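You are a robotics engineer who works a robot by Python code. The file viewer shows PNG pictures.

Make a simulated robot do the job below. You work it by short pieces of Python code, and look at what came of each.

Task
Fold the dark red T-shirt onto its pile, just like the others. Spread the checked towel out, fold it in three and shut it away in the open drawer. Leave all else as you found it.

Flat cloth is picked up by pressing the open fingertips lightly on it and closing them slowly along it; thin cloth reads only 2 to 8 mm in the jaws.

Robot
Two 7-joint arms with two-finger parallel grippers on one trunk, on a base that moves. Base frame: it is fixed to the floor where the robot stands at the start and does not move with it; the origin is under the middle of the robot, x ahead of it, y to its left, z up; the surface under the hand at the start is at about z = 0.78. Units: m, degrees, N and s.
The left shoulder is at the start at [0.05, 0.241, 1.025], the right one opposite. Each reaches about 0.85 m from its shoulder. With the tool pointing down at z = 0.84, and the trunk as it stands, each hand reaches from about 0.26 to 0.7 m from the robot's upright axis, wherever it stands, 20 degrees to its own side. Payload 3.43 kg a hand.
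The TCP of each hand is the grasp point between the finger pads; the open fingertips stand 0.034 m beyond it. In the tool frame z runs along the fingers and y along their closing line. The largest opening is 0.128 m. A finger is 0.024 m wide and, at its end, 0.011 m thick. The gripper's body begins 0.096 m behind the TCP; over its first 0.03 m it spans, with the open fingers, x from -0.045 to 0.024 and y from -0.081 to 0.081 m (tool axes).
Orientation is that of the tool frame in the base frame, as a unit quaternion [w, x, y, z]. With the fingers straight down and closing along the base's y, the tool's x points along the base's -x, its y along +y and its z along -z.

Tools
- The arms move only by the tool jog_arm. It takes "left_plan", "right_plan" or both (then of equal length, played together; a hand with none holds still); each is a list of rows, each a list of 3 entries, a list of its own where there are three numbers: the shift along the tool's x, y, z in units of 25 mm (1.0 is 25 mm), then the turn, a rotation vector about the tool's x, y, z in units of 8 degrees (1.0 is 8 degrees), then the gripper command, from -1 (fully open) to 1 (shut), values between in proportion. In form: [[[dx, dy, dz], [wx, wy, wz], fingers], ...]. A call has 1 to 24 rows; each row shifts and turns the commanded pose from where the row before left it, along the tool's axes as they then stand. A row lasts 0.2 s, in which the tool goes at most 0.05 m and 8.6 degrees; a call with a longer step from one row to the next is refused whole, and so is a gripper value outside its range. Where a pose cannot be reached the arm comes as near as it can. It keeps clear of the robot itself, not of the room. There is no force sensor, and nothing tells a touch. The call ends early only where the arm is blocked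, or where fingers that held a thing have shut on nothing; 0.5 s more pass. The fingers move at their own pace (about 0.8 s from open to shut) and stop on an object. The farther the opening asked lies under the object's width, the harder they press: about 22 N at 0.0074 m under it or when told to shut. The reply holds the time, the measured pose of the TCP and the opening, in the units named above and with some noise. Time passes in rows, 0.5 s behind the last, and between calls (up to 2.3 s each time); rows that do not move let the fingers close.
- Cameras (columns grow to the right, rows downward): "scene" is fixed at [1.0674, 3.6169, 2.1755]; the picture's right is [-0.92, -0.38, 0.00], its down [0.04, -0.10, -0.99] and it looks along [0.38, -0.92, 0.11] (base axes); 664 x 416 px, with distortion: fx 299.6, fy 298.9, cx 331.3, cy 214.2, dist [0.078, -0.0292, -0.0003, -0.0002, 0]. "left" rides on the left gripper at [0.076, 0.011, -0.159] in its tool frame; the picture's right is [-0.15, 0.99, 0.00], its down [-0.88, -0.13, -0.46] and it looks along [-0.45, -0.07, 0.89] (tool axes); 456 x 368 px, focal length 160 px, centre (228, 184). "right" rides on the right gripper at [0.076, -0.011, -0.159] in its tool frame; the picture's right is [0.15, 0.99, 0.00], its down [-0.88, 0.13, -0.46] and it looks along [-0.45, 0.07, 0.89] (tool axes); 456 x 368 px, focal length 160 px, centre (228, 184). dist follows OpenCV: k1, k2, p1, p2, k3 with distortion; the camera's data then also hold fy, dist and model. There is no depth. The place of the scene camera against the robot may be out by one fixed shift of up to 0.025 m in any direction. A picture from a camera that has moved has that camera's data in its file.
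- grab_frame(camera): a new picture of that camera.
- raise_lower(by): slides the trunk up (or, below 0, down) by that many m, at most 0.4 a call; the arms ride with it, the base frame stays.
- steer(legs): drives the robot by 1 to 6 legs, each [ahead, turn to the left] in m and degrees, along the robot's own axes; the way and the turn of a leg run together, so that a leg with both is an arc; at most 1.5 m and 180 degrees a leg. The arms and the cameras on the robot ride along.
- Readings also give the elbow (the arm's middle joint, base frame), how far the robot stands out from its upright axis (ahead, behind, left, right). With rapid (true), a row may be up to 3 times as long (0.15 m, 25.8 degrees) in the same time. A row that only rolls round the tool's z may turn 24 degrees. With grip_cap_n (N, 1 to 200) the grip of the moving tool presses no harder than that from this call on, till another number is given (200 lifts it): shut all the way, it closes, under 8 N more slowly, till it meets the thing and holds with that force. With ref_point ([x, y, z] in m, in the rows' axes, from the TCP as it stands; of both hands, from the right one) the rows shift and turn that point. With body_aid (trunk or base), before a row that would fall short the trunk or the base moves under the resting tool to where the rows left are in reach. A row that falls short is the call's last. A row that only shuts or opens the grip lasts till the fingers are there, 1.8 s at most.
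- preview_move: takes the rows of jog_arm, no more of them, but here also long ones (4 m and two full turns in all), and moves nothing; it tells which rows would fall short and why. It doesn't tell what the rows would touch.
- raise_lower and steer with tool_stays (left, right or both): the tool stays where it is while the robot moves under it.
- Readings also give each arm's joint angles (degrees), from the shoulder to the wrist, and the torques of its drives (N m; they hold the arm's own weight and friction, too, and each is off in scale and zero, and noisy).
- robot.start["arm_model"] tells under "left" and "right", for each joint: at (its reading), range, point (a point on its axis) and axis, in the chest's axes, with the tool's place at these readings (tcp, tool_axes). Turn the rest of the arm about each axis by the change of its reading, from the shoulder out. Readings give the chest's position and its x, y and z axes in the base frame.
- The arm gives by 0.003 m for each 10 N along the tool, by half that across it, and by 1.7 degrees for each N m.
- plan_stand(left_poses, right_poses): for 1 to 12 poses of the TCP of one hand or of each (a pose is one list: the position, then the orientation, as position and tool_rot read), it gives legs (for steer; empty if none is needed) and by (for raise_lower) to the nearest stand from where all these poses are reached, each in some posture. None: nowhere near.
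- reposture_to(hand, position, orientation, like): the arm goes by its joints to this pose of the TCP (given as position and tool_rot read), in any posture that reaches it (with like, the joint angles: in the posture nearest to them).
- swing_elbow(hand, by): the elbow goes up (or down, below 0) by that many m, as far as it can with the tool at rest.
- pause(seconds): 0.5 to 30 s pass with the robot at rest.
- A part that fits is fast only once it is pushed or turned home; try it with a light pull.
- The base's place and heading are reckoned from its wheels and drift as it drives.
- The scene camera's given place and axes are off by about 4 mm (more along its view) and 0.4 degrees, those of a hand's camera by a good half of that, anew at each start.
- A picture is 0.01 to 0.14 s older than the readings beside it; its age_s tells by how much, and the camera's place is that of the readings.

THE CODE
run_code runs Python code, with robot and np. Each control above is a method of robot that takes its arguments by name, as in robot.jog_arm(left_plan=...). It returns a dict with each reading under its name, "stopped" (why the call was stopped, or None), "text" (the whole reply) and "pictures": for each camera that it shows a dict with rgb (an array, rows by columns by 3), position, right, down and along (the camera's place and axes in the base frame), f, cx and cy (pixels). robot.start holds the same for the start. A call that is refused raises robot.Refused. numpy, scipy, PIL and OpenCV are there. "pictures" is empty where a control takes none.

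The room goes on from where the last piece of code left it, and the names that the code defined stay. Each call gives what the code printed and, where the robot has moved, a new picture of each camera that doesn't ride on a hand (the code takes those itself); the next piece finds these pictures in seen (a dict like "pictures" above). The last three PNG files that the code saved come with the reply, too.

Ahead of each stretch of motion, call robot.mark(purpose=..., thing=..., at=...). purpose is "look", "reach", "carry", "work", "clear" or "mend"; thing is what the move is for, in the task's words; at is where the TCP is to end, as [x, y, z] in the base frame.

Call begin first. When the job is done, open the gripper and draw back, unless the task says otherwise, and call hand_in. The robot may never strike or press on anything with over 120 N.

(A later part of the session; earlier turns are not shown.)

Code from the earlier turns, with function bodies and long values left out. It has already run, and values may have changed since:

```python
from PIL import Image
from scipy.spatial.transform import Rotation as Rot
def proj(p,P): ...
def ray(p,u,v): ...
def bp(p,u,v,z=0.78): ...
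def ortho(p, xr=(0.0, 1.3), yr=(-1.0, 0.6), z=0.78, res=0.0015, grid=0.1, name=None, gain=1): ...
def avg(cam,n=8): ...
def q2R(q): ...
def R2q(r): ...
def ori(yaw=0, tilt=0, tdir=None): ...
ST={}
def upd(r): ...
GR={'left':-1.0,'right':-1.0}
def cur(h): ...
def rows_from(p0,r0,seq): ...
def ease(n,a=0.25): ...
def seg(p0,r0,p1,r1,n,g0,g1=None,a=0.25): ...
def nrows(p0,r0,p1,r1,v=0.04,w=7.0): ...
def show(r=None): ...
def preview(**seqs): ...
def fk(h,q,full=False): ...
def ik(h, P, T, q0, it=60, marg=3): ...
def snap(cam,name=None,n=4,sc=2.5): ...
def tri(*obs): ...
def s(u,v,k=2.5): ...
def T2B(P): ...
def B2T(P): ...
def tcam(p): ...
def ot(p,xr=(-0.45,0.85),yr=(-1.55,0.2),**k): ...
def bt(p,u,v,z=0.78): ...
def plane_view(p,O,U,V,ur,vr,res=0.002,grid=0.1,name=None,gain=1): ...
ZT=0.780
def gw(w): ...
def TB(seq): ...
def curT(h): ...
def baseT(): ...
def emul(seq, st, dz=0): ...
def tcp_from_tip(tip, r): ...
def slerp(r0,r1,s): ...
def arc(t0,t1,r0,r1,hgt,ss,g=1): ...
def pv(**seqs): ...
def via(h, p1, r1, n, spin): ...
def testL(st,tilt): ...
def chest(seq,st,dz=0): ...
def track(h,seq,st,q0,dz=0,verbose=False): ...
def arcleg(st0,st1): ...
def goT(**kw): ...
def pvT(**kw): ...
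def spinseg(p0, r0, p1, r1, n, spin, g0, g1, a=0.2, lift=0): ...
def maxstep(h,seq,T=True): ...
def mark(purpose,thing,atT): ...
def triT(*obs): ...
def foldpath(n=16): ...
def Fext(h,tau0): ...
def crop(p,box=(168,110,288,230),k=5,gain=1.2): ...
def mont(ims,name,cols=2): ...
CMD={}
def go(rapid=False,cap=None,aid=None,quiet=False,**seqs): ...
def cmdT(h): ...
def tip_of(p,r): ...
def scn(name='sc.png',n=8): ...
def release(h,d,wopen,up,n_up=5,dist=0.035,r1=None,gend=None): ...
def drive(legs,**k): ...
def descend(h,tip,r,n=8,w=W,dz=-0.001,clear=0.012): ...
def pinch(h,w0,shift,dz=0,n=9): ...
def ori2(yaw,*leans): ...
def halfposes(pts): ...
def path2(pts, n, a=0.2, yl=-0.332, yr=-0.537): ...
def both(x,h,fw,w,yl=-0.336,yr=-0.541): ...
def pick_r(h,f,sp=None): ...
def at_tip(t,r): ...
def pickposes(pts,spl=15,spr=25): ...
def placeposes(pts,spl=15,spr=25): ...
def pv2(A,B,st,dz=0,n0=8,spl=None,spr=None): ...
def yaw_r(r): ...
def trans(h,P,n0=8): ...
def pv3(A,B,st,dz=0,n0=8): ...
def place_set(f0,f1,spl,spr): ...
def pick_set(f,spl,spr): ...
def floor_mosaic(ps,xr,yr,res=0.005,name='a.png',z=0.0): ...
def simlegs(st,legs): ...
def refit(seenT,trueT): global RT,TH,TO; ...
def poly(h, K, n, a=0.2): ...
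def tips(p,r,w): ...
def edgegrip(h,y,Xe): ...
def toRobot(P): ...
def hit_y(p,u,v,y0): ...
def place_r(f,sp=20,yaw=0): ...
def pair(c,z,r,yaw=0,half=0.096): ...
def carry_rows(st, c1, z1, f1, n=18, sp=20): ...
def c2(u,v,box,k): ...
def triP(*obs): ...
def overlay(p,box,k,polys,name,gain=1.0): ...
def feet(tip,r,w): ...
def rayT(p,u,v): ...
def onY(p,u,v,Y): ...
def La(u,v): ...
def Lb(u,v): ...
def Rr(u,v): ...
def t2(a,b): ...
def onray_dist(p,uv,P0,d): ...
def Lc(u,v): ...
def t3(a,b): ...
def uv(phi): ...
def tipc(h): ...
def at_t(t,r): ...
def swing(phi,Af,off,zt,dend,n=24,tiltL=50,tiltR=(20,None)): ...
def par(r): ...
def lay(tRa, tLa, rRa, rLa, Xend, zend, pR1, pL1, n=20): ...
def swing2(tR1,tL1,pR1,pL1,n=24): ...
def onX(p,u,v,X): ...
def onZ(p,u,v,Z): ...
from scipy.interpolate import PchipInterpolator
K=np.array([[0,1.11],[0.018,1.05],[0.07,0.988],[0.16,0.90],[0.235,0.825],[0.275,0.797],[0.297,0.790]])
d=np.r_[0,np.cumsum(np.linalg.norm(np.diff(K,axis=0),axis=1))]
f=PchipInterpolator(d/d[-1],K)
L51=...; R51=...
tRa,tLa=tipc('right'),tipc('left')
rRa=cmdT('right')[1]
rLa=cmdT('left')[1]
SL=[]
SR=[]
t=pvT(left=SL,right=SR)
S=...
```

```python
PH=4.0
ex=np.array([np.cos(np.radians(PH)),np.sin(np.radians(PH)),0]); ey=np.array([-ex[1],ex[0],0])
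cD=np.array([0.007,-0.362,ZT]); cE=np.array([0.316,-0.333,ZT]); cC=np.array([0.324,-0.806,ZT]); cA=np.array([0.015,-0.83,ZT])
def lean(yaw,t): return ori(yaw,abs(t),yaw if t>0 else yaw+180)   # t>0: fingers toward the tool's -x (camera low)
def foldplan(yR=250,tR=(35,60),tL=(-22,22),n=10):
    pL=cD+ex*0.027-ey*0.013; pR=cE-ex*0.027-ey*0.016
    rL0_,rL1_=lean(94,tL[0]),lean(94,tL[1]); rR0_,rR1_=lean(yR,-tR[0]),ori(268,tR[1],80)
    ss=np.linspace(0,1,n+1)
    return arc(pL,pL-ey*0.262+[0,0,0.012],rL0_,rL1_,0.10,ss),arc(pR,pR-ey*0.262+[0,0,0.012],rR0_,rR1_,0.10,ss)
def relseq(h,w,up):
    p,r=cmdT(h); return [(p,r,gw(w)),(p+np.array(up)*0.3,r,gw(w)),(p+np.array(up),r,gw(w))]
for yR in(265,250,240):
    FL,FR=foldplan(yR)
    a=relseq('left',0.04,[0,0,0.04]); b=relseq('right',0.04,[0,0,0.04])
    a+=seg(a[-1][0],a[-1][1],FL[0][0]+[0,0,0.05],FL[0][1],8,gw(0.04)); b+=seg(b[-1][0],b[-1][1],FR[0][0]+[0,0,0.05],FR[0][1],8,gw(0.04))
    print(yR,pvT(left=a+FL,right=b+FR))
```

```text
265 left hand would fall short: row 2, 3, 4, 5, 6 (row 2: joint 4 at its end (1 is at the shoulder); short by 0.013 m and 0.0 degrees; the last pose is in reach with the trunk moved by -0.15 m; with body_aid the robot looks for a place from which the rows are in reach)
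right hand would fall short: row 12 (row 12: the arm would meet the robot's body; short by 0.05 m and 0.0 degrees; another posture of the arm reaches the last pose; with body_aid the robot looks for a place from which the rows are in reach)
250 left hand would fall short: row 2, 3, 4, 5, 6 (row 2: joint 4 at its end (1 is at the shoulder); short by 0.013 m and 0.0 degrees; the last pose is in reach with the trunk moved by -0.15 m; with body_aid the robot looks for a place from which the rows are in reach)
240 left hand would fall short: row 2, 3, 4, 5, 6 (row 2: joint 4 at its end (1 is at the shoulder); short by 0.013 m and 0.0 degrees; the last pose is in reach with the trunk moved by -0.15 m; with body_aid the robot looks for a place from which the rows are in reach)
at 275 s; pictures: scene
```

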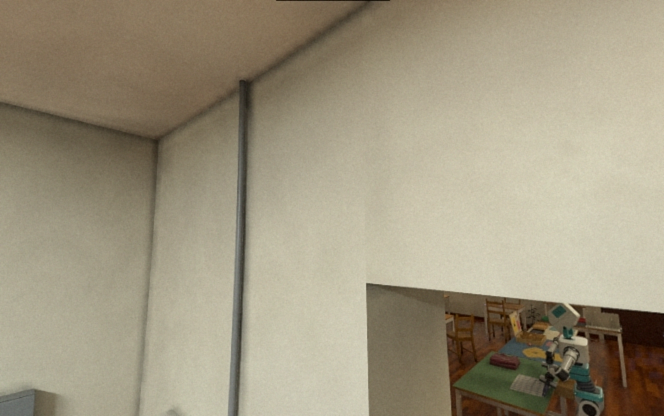

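```python
def foldplan2(tL=(-30,-60),yL=94,tR=(-20,20),yR=274,yR1=274,n=6,trav=0.275):
    pL=cA+ex*0.027+ey*0.013; pR=cC-ex*0.027+ey*0.014
    ss=np.linspace(0,1,n+1)
    return arc(pL,pL+ey*trav+[0,0,0.016],lean(yL,tL[0]),lean(yL,tL[1]),0.10,ss),arc(pR,pR+ey*trav+[0,0,0.016],lean(yR,tR[0]),lean(yR1,tR[1]),0.10,ss)
FL,FR=foldplan(248,n=4)
tl=tipc('left'); r1=ori(91,8,-20); r2=ori(92,6,-60)
a=[(at_t(tl+[0,0,0.008],r1),r1,gw(0.04)),(at_t(tl+[-0.003,0,0.035],r2),r2,gw(0.04))]; b=relseq('right',0.04,[0,0,0.04])[1:]
a+=seg(a[-1][0],a[-1][1],FL[0][0]+[0,0,0.05],FL[0][1],3,gw(0.04)); b+=seg(b[-1][0],b[-1][1],FR[0][0]+[0,0,0.05],FR[0][1],3,gw(0.04))
print(pvT(left=a+FL,right=b+FR))
for kw in[dict(),dict(tL=(-35,-62)),dict(tL=(-35,-62),yL=110),dict(tL=(-35,-62),yL=110,tR=(-20,10)),dict(tL=(-35,-62),yL=115,tR=(-20,0))]:
    GL,GR_=foldplan2(**kw)
    a2=seg(FL[-1][0]+[0,0,0.03],FL[-1][1],GL[0][0]+[0,0,0.05],GL[0][1],4,gw(0.04)); b2=seg(FR[-1][0]+[0,0,0.03],FR[-1][1],GR_[0][0]+[0,0,0.05],GR_[0][1],4,gw(0.04))
    print(kw,len(a+FL+a2),pvT(left=a+FL+a2+GL,right=b+FR+b2+GR_))
```

```text
every row is in reach
{} 14 right hand would fall short: row 21 (row 21: the arm would meet the robot's body; short by 0.06 m and 6.0 degrees; no clear posture reaches the last pose from here; it does with the base 0.2 m ahead and 0.0 to the left and the trunk moved by -0.15; it does with the tool turned by [29.0, -8.0, 0.0] degrees about the base axes; with body_aid the robot looks for a place from which the rows are in reach)
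{'tL': (-35, -62)} 14 right hand would fall short: row 21 (row 21: the arm would meet the robot's body; short by 0.06 m and 6.0 degrees; no clear posture reaches the last pose from here; it does with the base 0.2 m ahead and 0.0 to the left and the trunk moved by -0.15; it does with the tool turned by [29.0, -8.0, 0.0] degrees about the base axes; with body_aid the robot looks for a place from which the rows are in reach)
{'tL': (-35, -62), 'yL': 110} 14 left hand would fall short: row 19 (row 19: joint 4, 5 at its end (1 is at the shoulder); short by 0.042 m and 3.0 degrees; another posture of the arm reaches the last pose; with body_aid the robot looks for a place from which the rows are in reach)
right hand would fall short: row 21 (row 21: the arm would meet the robot's body; short by 0.06 m and 6.0 degrees; no clear posture reaches the last pose from here; it does with the base 0.2 m ahead and 0.0 to the left and the trunk moved by -0.15; it does with the tool turned by [29.0, -8.0, 0.0] degrees about the base axes; with body_aid the robot looks for a place from which the rows are in reach)
{'tL': (-35, -62), 'yL': 110, 'tR': (-20, 10)} 14 left hand would fall short: row 19 (row 19: joint 4, 5 at its end (1 is at the shoulder); short by 0.042 m and 3.0 degrees; another posture of the arm reaches the last pose; with body_aid the robot looks for a place from which the rows are in reach)
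right hand would fall short: row 21 (row 21: the arm would meet the robot's body; short by 0.023 m and 2.0 degrees; no clear posture reaches the last pose from here; it does with the base 0.1 m ahead and 0.0 to the left; it does with the tool turned by [8.0, -13.0, 2.0] degrees about the base axes; with body_aid the robot looks for a place from which the rows are in reach)
{'tL': (-35, -62), 'yL': 115, 'tR': (-20, 0)} 14 left hand would fall short: row 19, 20 (row 19: joint 4, 5 at its end (1 is at the shoulder); short by 0.063 m and 4.0 degrees; another posture of the arm reaches the last pose; with body_aid the robot looks for a place from which the rows are in reach)
at 275 s; pictures: scene
```

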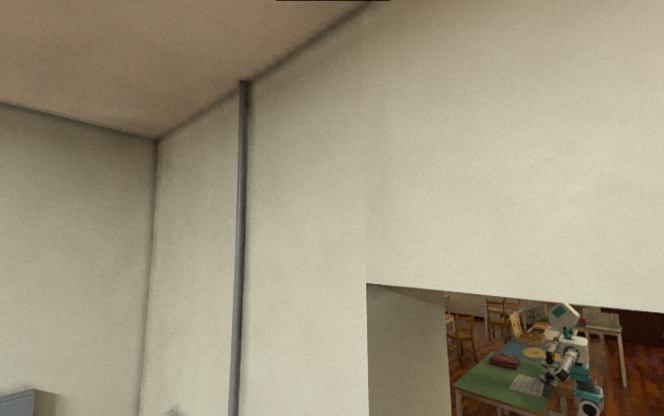

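```python
FL,FR=foldplan(248)
tl=tipc('left'); pl,rl=cmdT('left'); pr,rr=cmdT('right')
r1=ori(91,12,-15); r2=ori(92,6,-50)
a=[(pl,rl,gw(0.03)),(pl,rl,gw(0.04)),(at_t(tl+[-0.002,0,0.008],r1),r1,gw(0.04)),(at_t(tl+[-0.005,0,0.025],r2),r2,gw(0.04))]
a+=seg(a[-1][0],r2,FL[0][0]+[0,0,0.045],FL[0][1],6,gw(0.04),a=0.2)
b=[(pr,rr,gw(0.02)),(pr,rr,gw(0.03)),(pr+[0,0,0.01],rr,gw(0.03))]
_c=CMD['right']; 
P=np.array([b[-1][0],pr+[0.02,0.02,0.06],(pr+FR[0][0])/2+[0.03,0,0.10],FR[0][0]+[0,0,0.05]])
d=np.r_[0,np.cumsum(np.linalg.norm(np.diff(P,axis=0),axis=1))]; f=PchipInterpolator(d/d[-1],P)
for s_ in ease(17,0.25): b.append((f(s_),slerp(rr,FR[0][1],s_),gw(0.03+0.01*s_)))
a+=[a[-1]]*(len(b)-len(a))
t=pvT(left=a,right=b); print(t,maxstep('left',a),maxstep('right',b))
if 'every' in t and 'short' not in t:
    mark('reach','checked towel',b[-1][0])
    goT(left=a,right=b)
    R53=snap('right','r53.png',n=3); L53=snap('left','l53.png',n=3)
    ot(L53,(-0.05,0.45),(-0.9,-0.28),z=0.782,res=0.0007,grid=0.05,name='a.png')
    ot(R53,(-0.05,0.45),(-0.9,-0.28),z=0.782,res=0.0007,grid=0.05,name='b.png')
    mont([Image.open('a.png'),Image.open('b.png')],'m.png',2)
    Image.open('l53.png').save('l53b.png'); Image.open('r53.png').save('r53b.png')
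```

```text
every row is in reach (np.float64(0.017647063781968095), np.float64(7.982289884509711)) (np.float64(0.04239287640213134), np.float64(2.4243784025259933))
left err mm [-0.6 -0.3 -0.5] deg 0.3 w 0.0399 q [34.7, 83.6, -63.4, 132.9, -98.1, 56.8, -44.5]
right err mm [-2.  -0.7  0.1] deg 0.3 w 0.0393 q [67.0, -11.3, -84.7, 53.5, -114.0, 49.3, -0.1]
  T left [ 0.0335 -0.3609  0.8605] tau [4.76, 7.18, 4.33, 2.32, 0.18, -0.34, 0.11] elbow [-0.1765 -0.0733  1.173 ]
  T right [ 0.2812 -0.3702  0.8648] tau [14.18, -2.92, 3.89, 2.63, -0.01, -0.79, 0.01] elbow [ 0.1039 -0.7657  1.095 ]
at 280 s; pictures: scene, m.png, l53b.png, r53b.png
```

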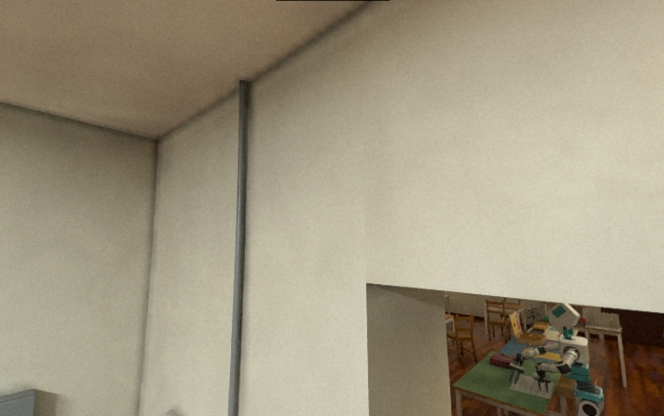

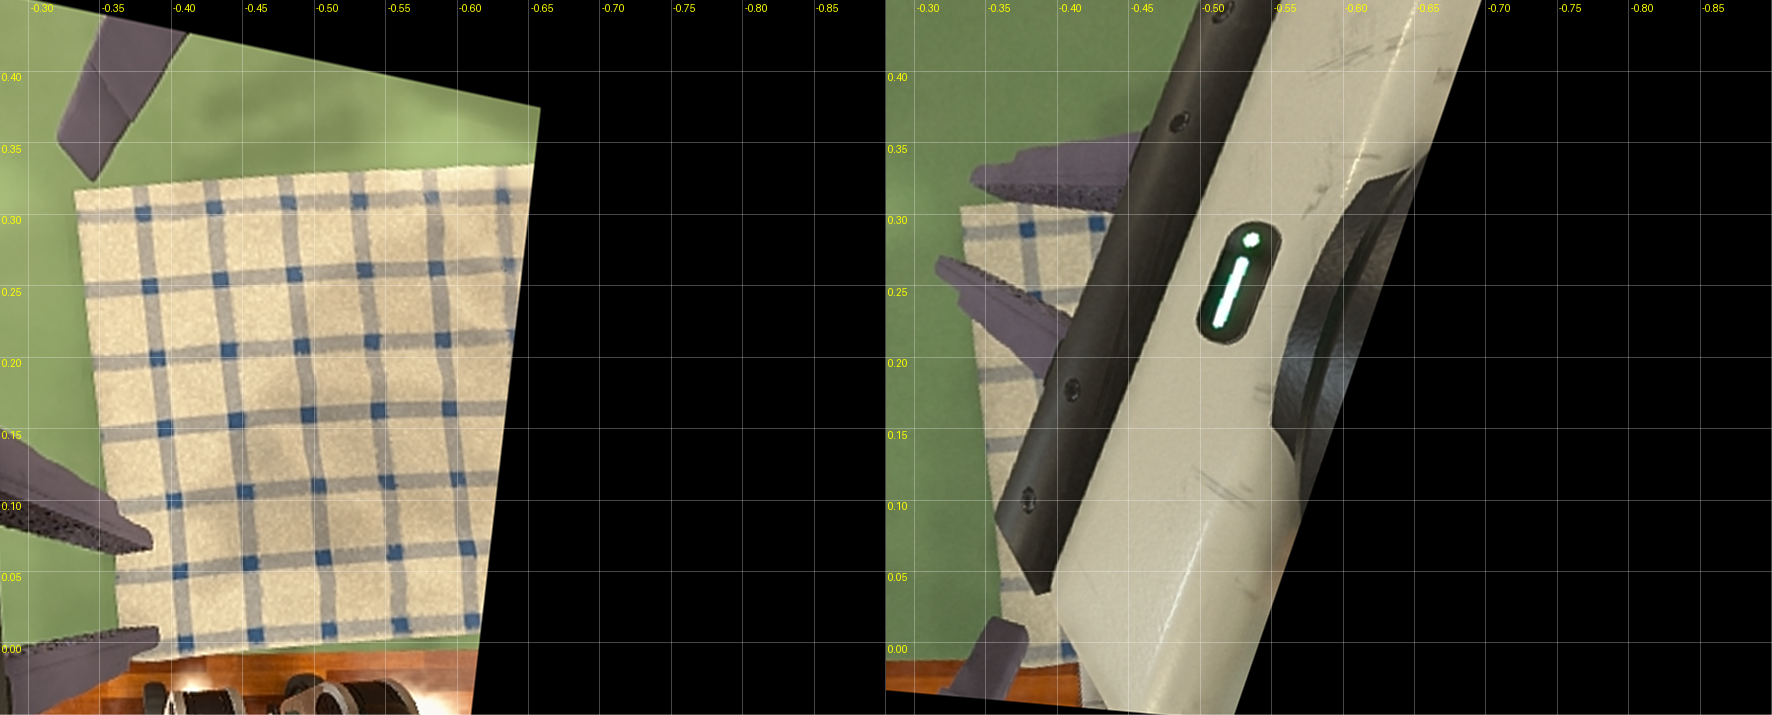

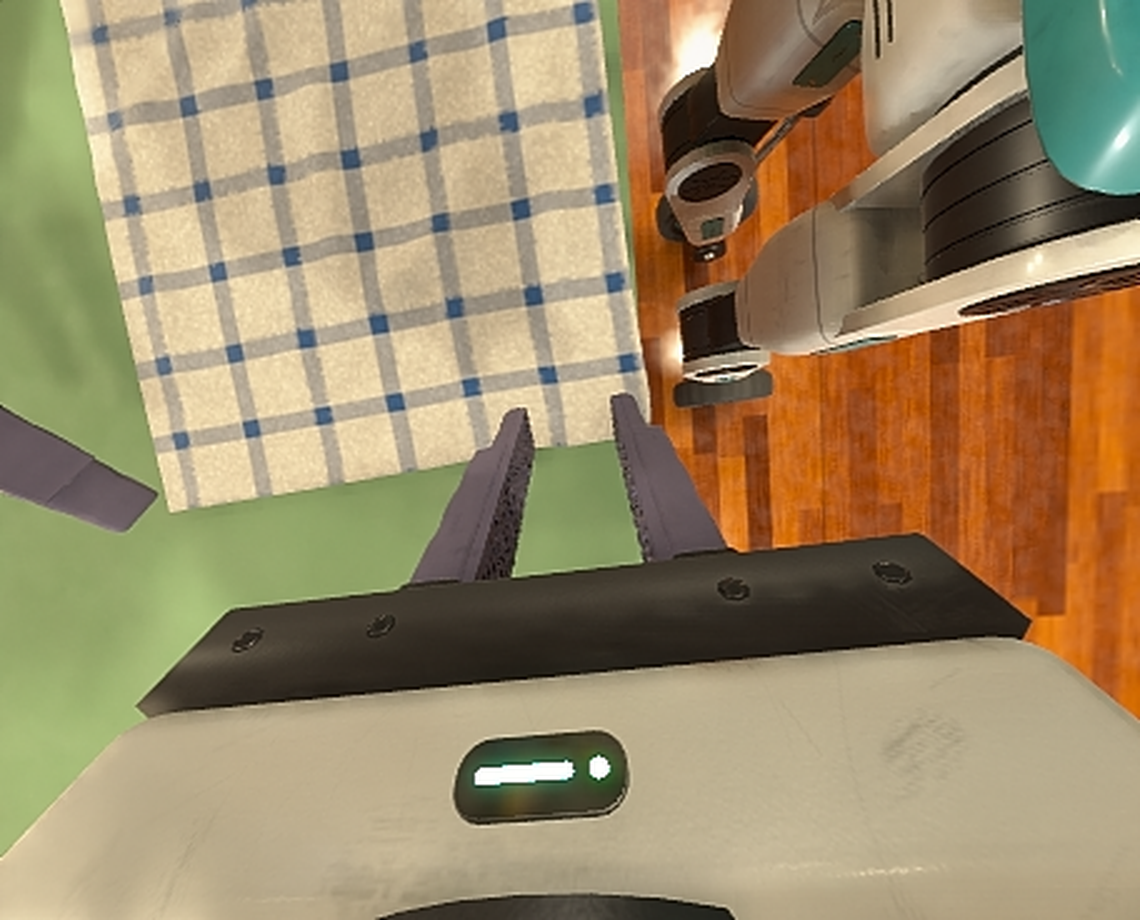

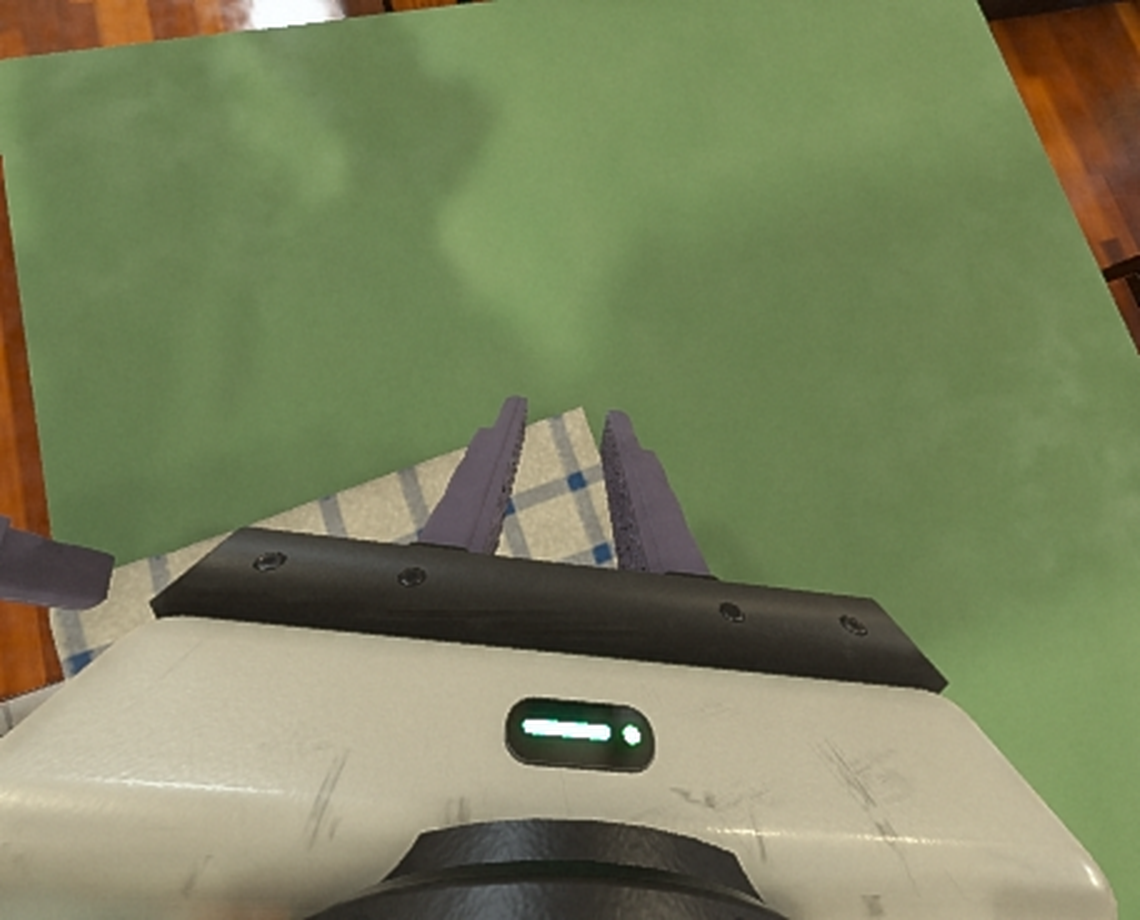

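```python
print('E',triT((L53,168,513),(R53,582,407)))
print('b',triT((L53,181,440),(R53,577,481)),triT((L53,164,366),(R53,602,553)),triT((L53,251,429),(R53,509,507)),triT((L53,627,364),(R53,80,662)))
print(B2T(L53['position']),B2T(R53['position']))
for nm,p,u,v in[('E',R53,582,407),('Eedge',R53,603,460),('Eleft',R53,466,448),('Dleft',L53,535,448),('Dnear',L53,645,380),('tab',L53,628,170),('tab',R53,50,540),('tabcorner',R53,0,155)]:
    print(nm,np.round(bt(p,*s(u,v),0.782),4))
pL=np.array([0.019,-0.379,0.782]); pR=np.array([0.281,-0.355,0.782])
rL0_=lean(95,-22); rR0_=lean(248,-35)
i1=overlay(L53,(180,120,290,210),8,[(f,'red') for f in feet(pL,rL0_,0.04)],'a.png')
i2=overlay(R53,(170,140,280,230),8,[(f,'red') for f in feet(pR,rR0_,0.04)],'b.png')
mont([i1,i2],'m.png',2)
```

```text
E (array([ 0.3038, -0.3339,  0.7938]), np.float64(0.6))
b (array([ 0.2886, -0.3797,  0.7928]), np.float64(0.1)) (array([ 0.2921, -0.4264,  0.7931]), np.float64(0.4)) (array([ 0.2442, -0.3842,  0.7887]), np.float64(0.1)) (array([ 0.0008, -0.4077,  0.7874]), np.float64(0.5))
[ 0.0239 -0.3742  1.0365] [ 0.2591 -0.3932  1.0392]
E [ 0.3059 -0.3321  0.782 ]
Eedge [ 0.3101 -0.3699  0.782 ]
Eleft [ 0.2262 -0.3407  0.782 ]
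Dleft [ 0.0615 -0.3603  0.782 ]
Dnear [-0.0104 -0.3985  0.782 ]
tab [-0.006  -0.5222  0.782 ]
tab [-0.0123 -0.3364  0.782 ]
tabcorner [-0.0153 -0.0852  0.782 ]
at 280 s; pictures: a.png, b.png, m.png
```

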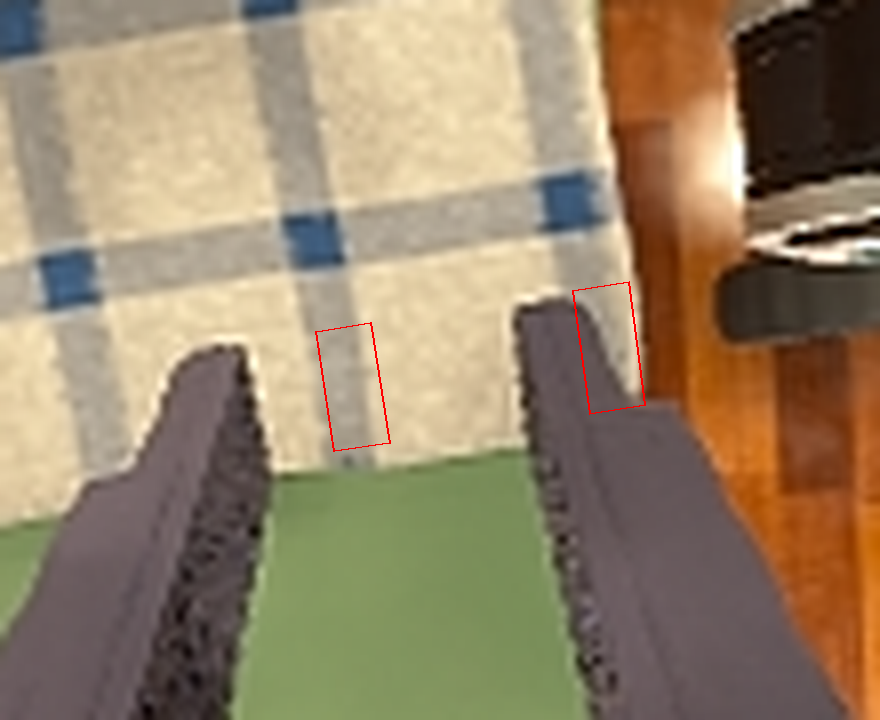

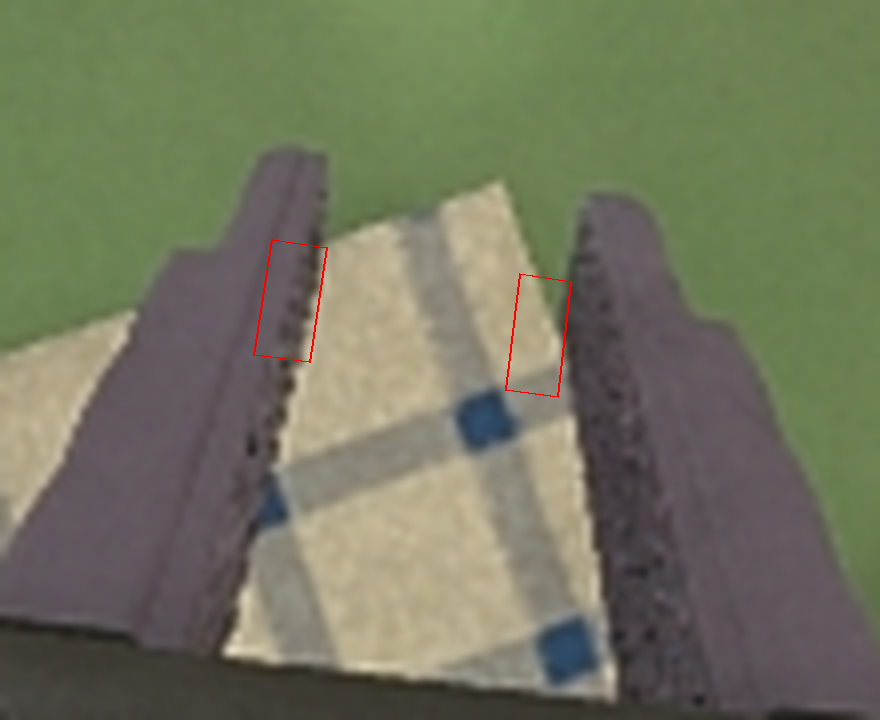

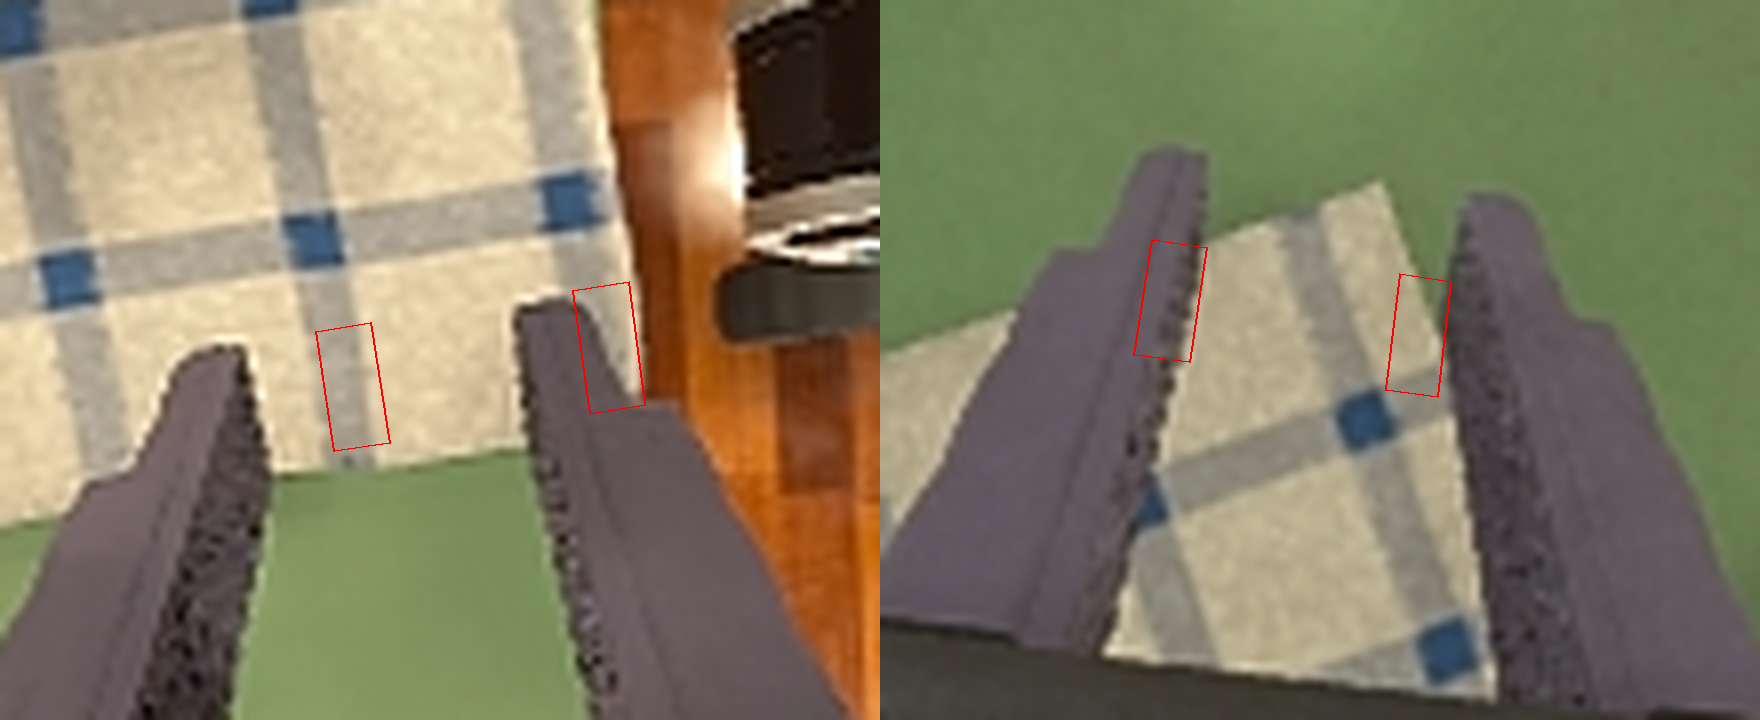

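```python
pL=np.array([0.025,-0.384,ZT]); pR=np.array([0.281,-0.351,ZT])
def pinchseq(h,tip,r,w0,inner,dz=-0.001,nd=3,n=8,frac=1.0):
    p0,r0=cmdT(h)
    sq=seg(p0,r0,tcp_from_tip(tip+[0,0,0.011],r),r,nd,GR[h],gw(w0),a=0.3)
    sq+=seg(sq[-1][0],r,tcp_from_tip(tip+[0,0,dz],r),r,3,gw(w0),a=0)
    y=r.as_matrix()[:,1].copy(); y[2]=0; y/=np.linalg.norm(y); y*=np.sign(y@np.array(inner)); p=sq[-1][0]
    ws=list(np.linspace(w0,0.008,n)[1:])+[0,0,0]; fr=[0]+list(np.linspace(0,1,n)[1:])+[1,1]
    return sq+[(p+y*(w0/2-0.003)*frac*f,r,gw(w)) for w,f in zip(ws,fr)]
a=pinchseq('left',pL,rL0_,0.04,ex); b=pinchseq('right',pR,rR0_,0.04,-ex)
t=pvT(left=a,right=b); print(t,len(a))
tL=np.array(ST['left_joint torques']); tR=np.array(ST['right_joint torques'])
if 'every' in t and 'short' not in t:
    mark('reach','checked towel',b[-1][0])
    goT(left=a,right=b)
    print(Fext('left',tL),tip_of(*curT('left')),Fext('right',tR),tip_of(*curT('right')))
    R54=snap('right',n=2); L54=snap('left',n=2)
    mont([crop(L54,(150,110,300,230),5,1.0),crop(R54,(150,110,300,230),5,1.0)],'m.png',2)
```

```text
every row is in reach 16
left err mm [-1.6 -0.3  2.3] deg 0.3 w 0.0023 q [31.2, 77.6, -66.1, 127.7, -104.8, 53.8, -43.0]
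right err mm [-1.2 -0.8  2.4] deg 0.3 w 0.0023 q [61.9, -12.7, -88.1, 51.8, -118.0, 44.5, 2.2]
  T left [ 0.0394 -0.3707  0.8173] tau [4.72, 5.96, 3.39, 1.17, -0.66, -0.24, 0.11] elbow [-0.1628 -0.0792  1.143 ]
  T right [ 0.2571 -0.3639  0.8161] tau [11.86, -3.64, 3.05, 2.29, 0.27, -0.2, -0.04] elbow [ 0.0899 -0.7589  1.071 ]
[-2.7339  2.3204  7.3377] [ 0.0404 -0.3835  0.7813] [ 0.3243 -2.3999  4.5799] [ 0.2643 -0.3457  0.7814]
at 284 s; pictures: scene, m.png
```

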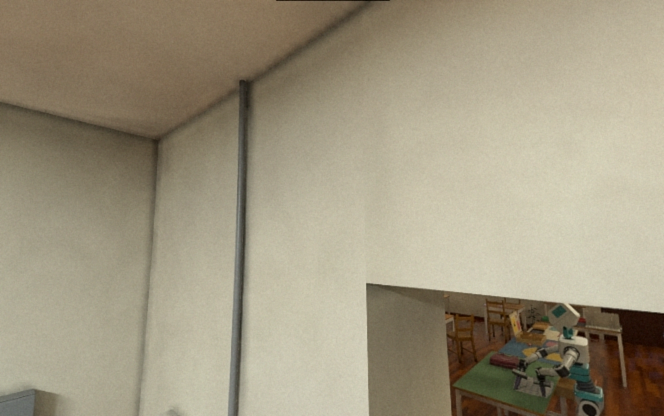

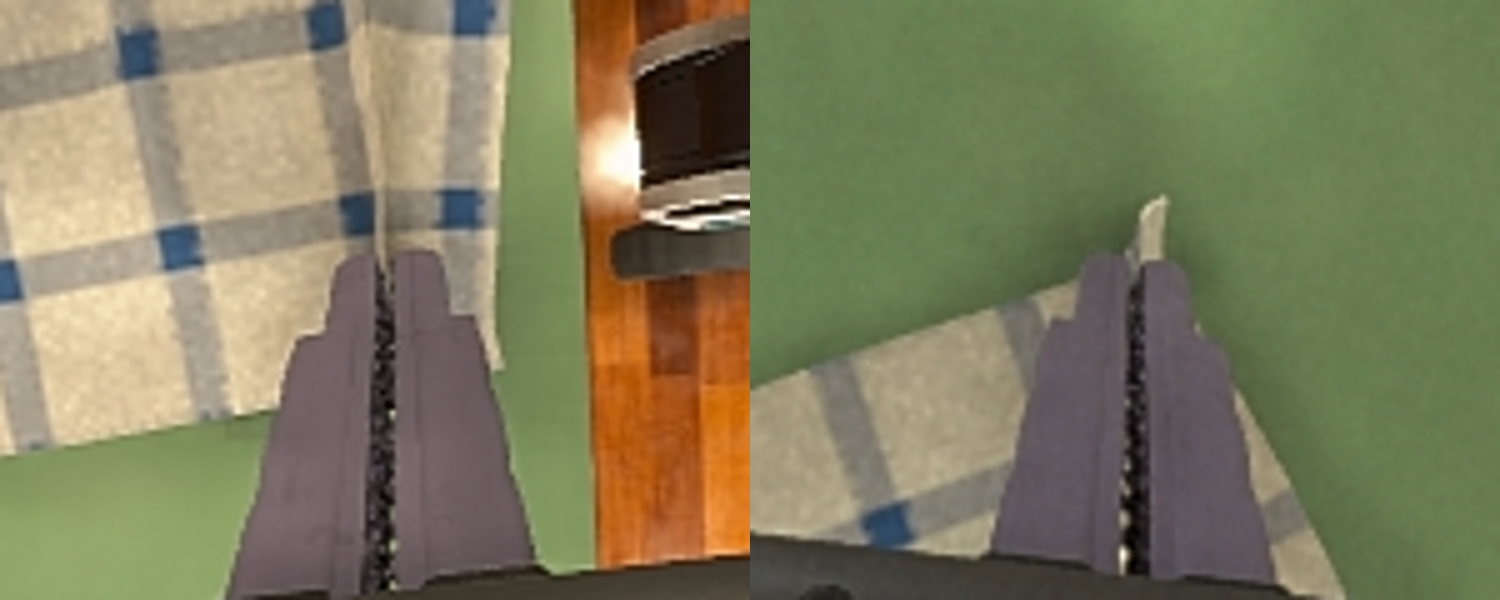

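```python
def foldarc(h,d,th,hgt,zend,n,axis):
    p0,r0=cmdT(h); t0=tip_of(p0,r0); t0[2]=ZT+0.0015; t1=t0+np.array([d[0],d[1],0]); t1[2]=zend; out=[]
    for s_ in ease(n,0.25):
        a=np.pi*s_; u=0.6*(1-np.cos(a))/2+0.4*s_; t=t0*(1-u)+t1*u; t[2]+=hgt*np.sin(a)
        r=Rot.from_rotvec(axis*np.radians(th)*s_)*r0; out.append((tcp_from_tip(t,r),r,1))
    return out
a=foldarc('left',(0.019,-0.245),44,0.095,ZT+0.013,15,ex); b=foldarc('right',(0.018,-0.266),25,0.10,ZT+0.013,15,ex)
print(par(a[-1][1]),par(b[-1][1]))
t=pvT(left=a,right=b); print(t,maxstep('left',a),maxstep('right',b))
if 'every' in t and 'short' not in t:
    mark('work','checked towel',b[-1][0])
    goT(left=a,right=b)
    R55=snap('right','r55.png',n=2); L55=snap('left','l55.png',n=2); scn()
```

```text
(np.float64(94.8543735660712), np.float64(22.00606109051366), np.float64(93.00026178194416)) (np.float64(244.25460957366985), np.float64(58.36320878346957), np.float64(76.82279554168261))
every row is in reach (np.float64(0.0293762599801502), np.float64(3.579964403763033)) (np.float64(0.030368609813670528), np.float64(2.0340706839562714))
left err mm [ 0.1  0.4 -0.4] deg 0.7 w 0.0023 q [71.9, -9.4, -104.3, 89.0, -103.5, 100.1, 14.3]
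right err mm [-0.6 -1.1  0.3] deg 0.1 w 0.0023 q [42.2, 38.7, -68.1, 84.0, -71.9, 33.5, -52.9]
  T left [ 0.0615 -0.6398  0.8286] tau [11.06, -2.4, 5.21, 1.93, -0.08, 0.3, 0.12] elbow [ 0.0935 -0.4337  1.111 ]
  T right [ 0.2765 -0.6401  0.8211] tau [12.05, 2.59, 4.69, 3.3, 0.49, -0.5, 0.0] elbow [ 0.0183 -1.0314  1.027 ]
at 288 s; pictures: scene, r55.png, l55.png, sc.png
```

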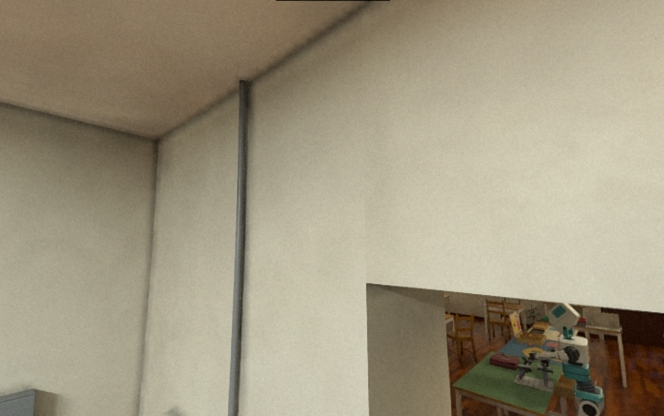

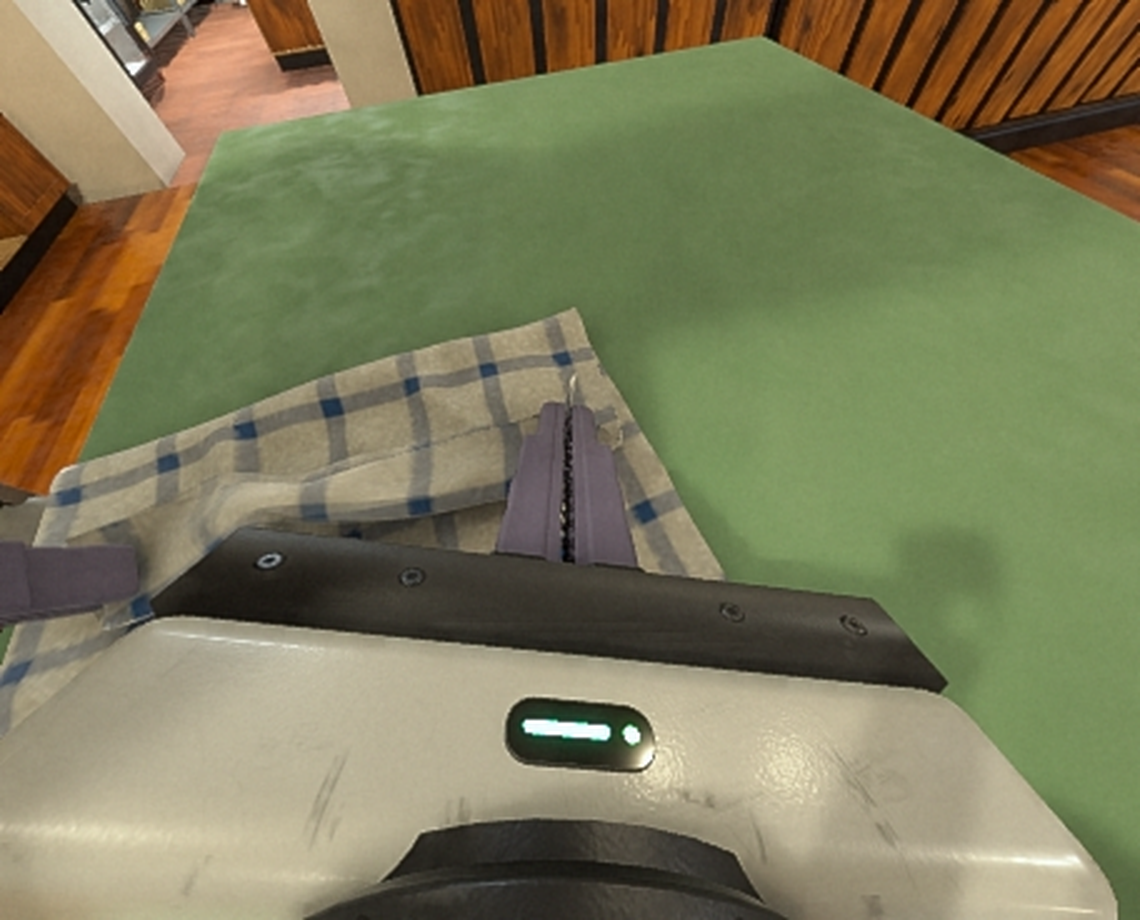

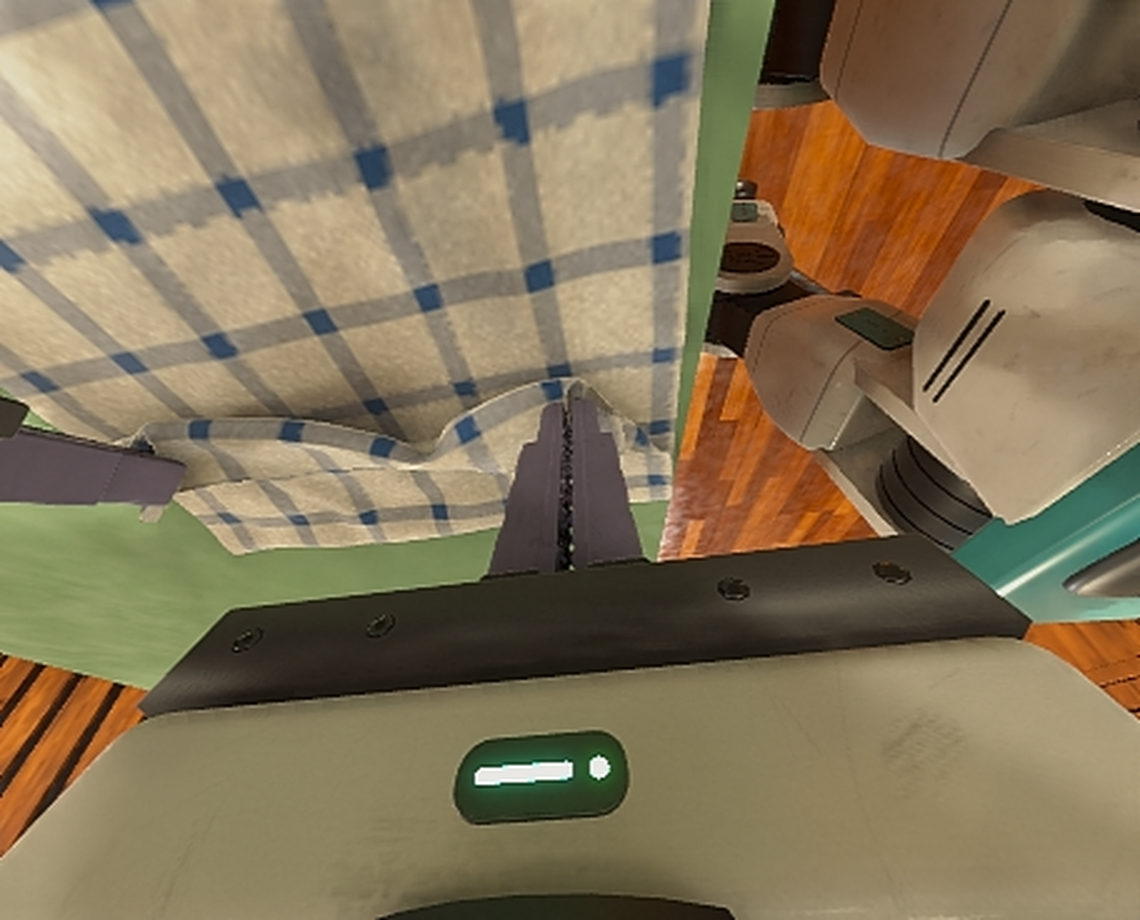

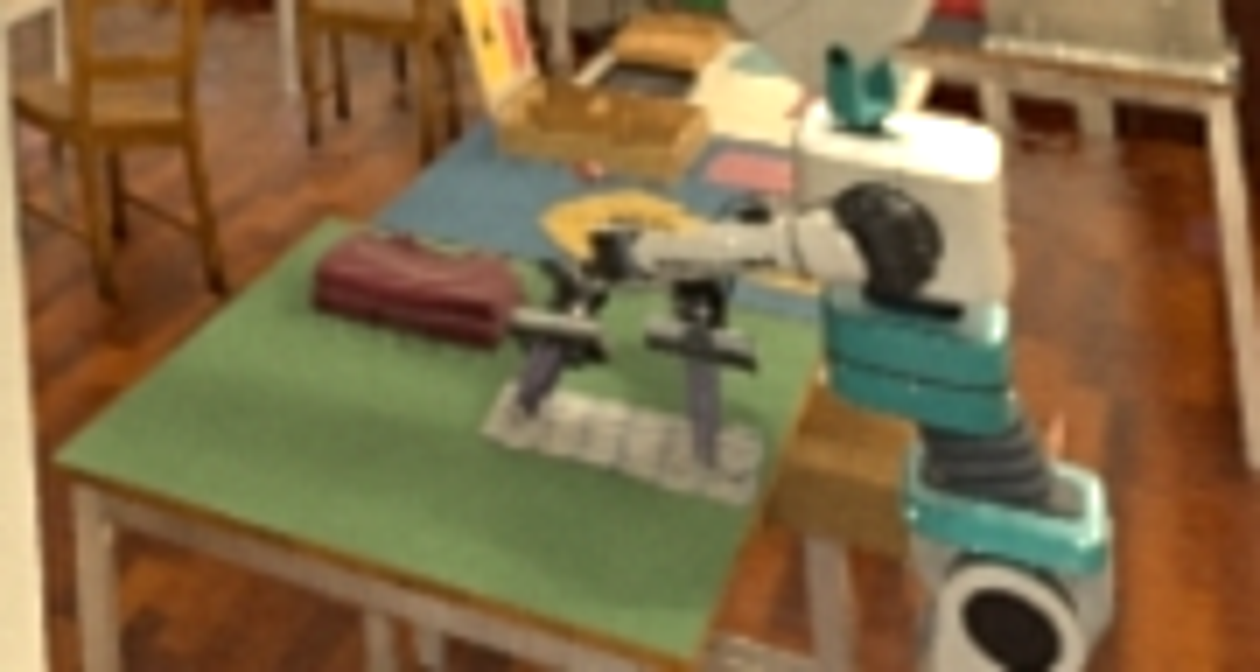

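```python
ot(L55,(-0.05,0.38),(-0.9,-0.42),z=0.79,res=0.0006,grid=0.05,name='a.png')
ot(R55,(-0.05,0.38),(-0.9,-0.42),z=0.79,res=0.0006,grid=0.05,name='b.png')
mont([Image.open('a.png'),Image.open('b.png')],'m.png',2)
crop(L55,(40,130,290,235),6,1.0).save('c.png'); crop(R55,(0,110,300,260),5,1.1).save('c2.png')
for nm,l,r in[('b1',(230,519),(561,358)),('b2',(297,521),(489,370)),('b3',(368,517),(413,385)),('b4',(440,512),(331,407)),('lip1',(200,429),(421,506)),('foldfar',(237,553),(576,308))]:
    print(nm,triT((L55,*l),(R55,*r)))
```

```text
b1 (array([ 0.291 , -0.5581,  0.7949]), np.float64(0.5))
b2 (array([ 0.2471, -0.5553,  0.7972]), np.float64(0.2))
b3 (array([ 0.2015, -0.552 ,  0.7957]), np.float64(0.6))
b4 (array([ 0.153 , -0.5527,  0.7952]), np.float64(0.3))
lip1 (array([ 0.2131, -0.6591,  0.8271]), np.float64(6.3))
foldfar (array([ 0.3112, -0.5199,  0.798 ]), np.float64(0.3))
at 288 s; pictures: m.png, c.png, c2.png
```

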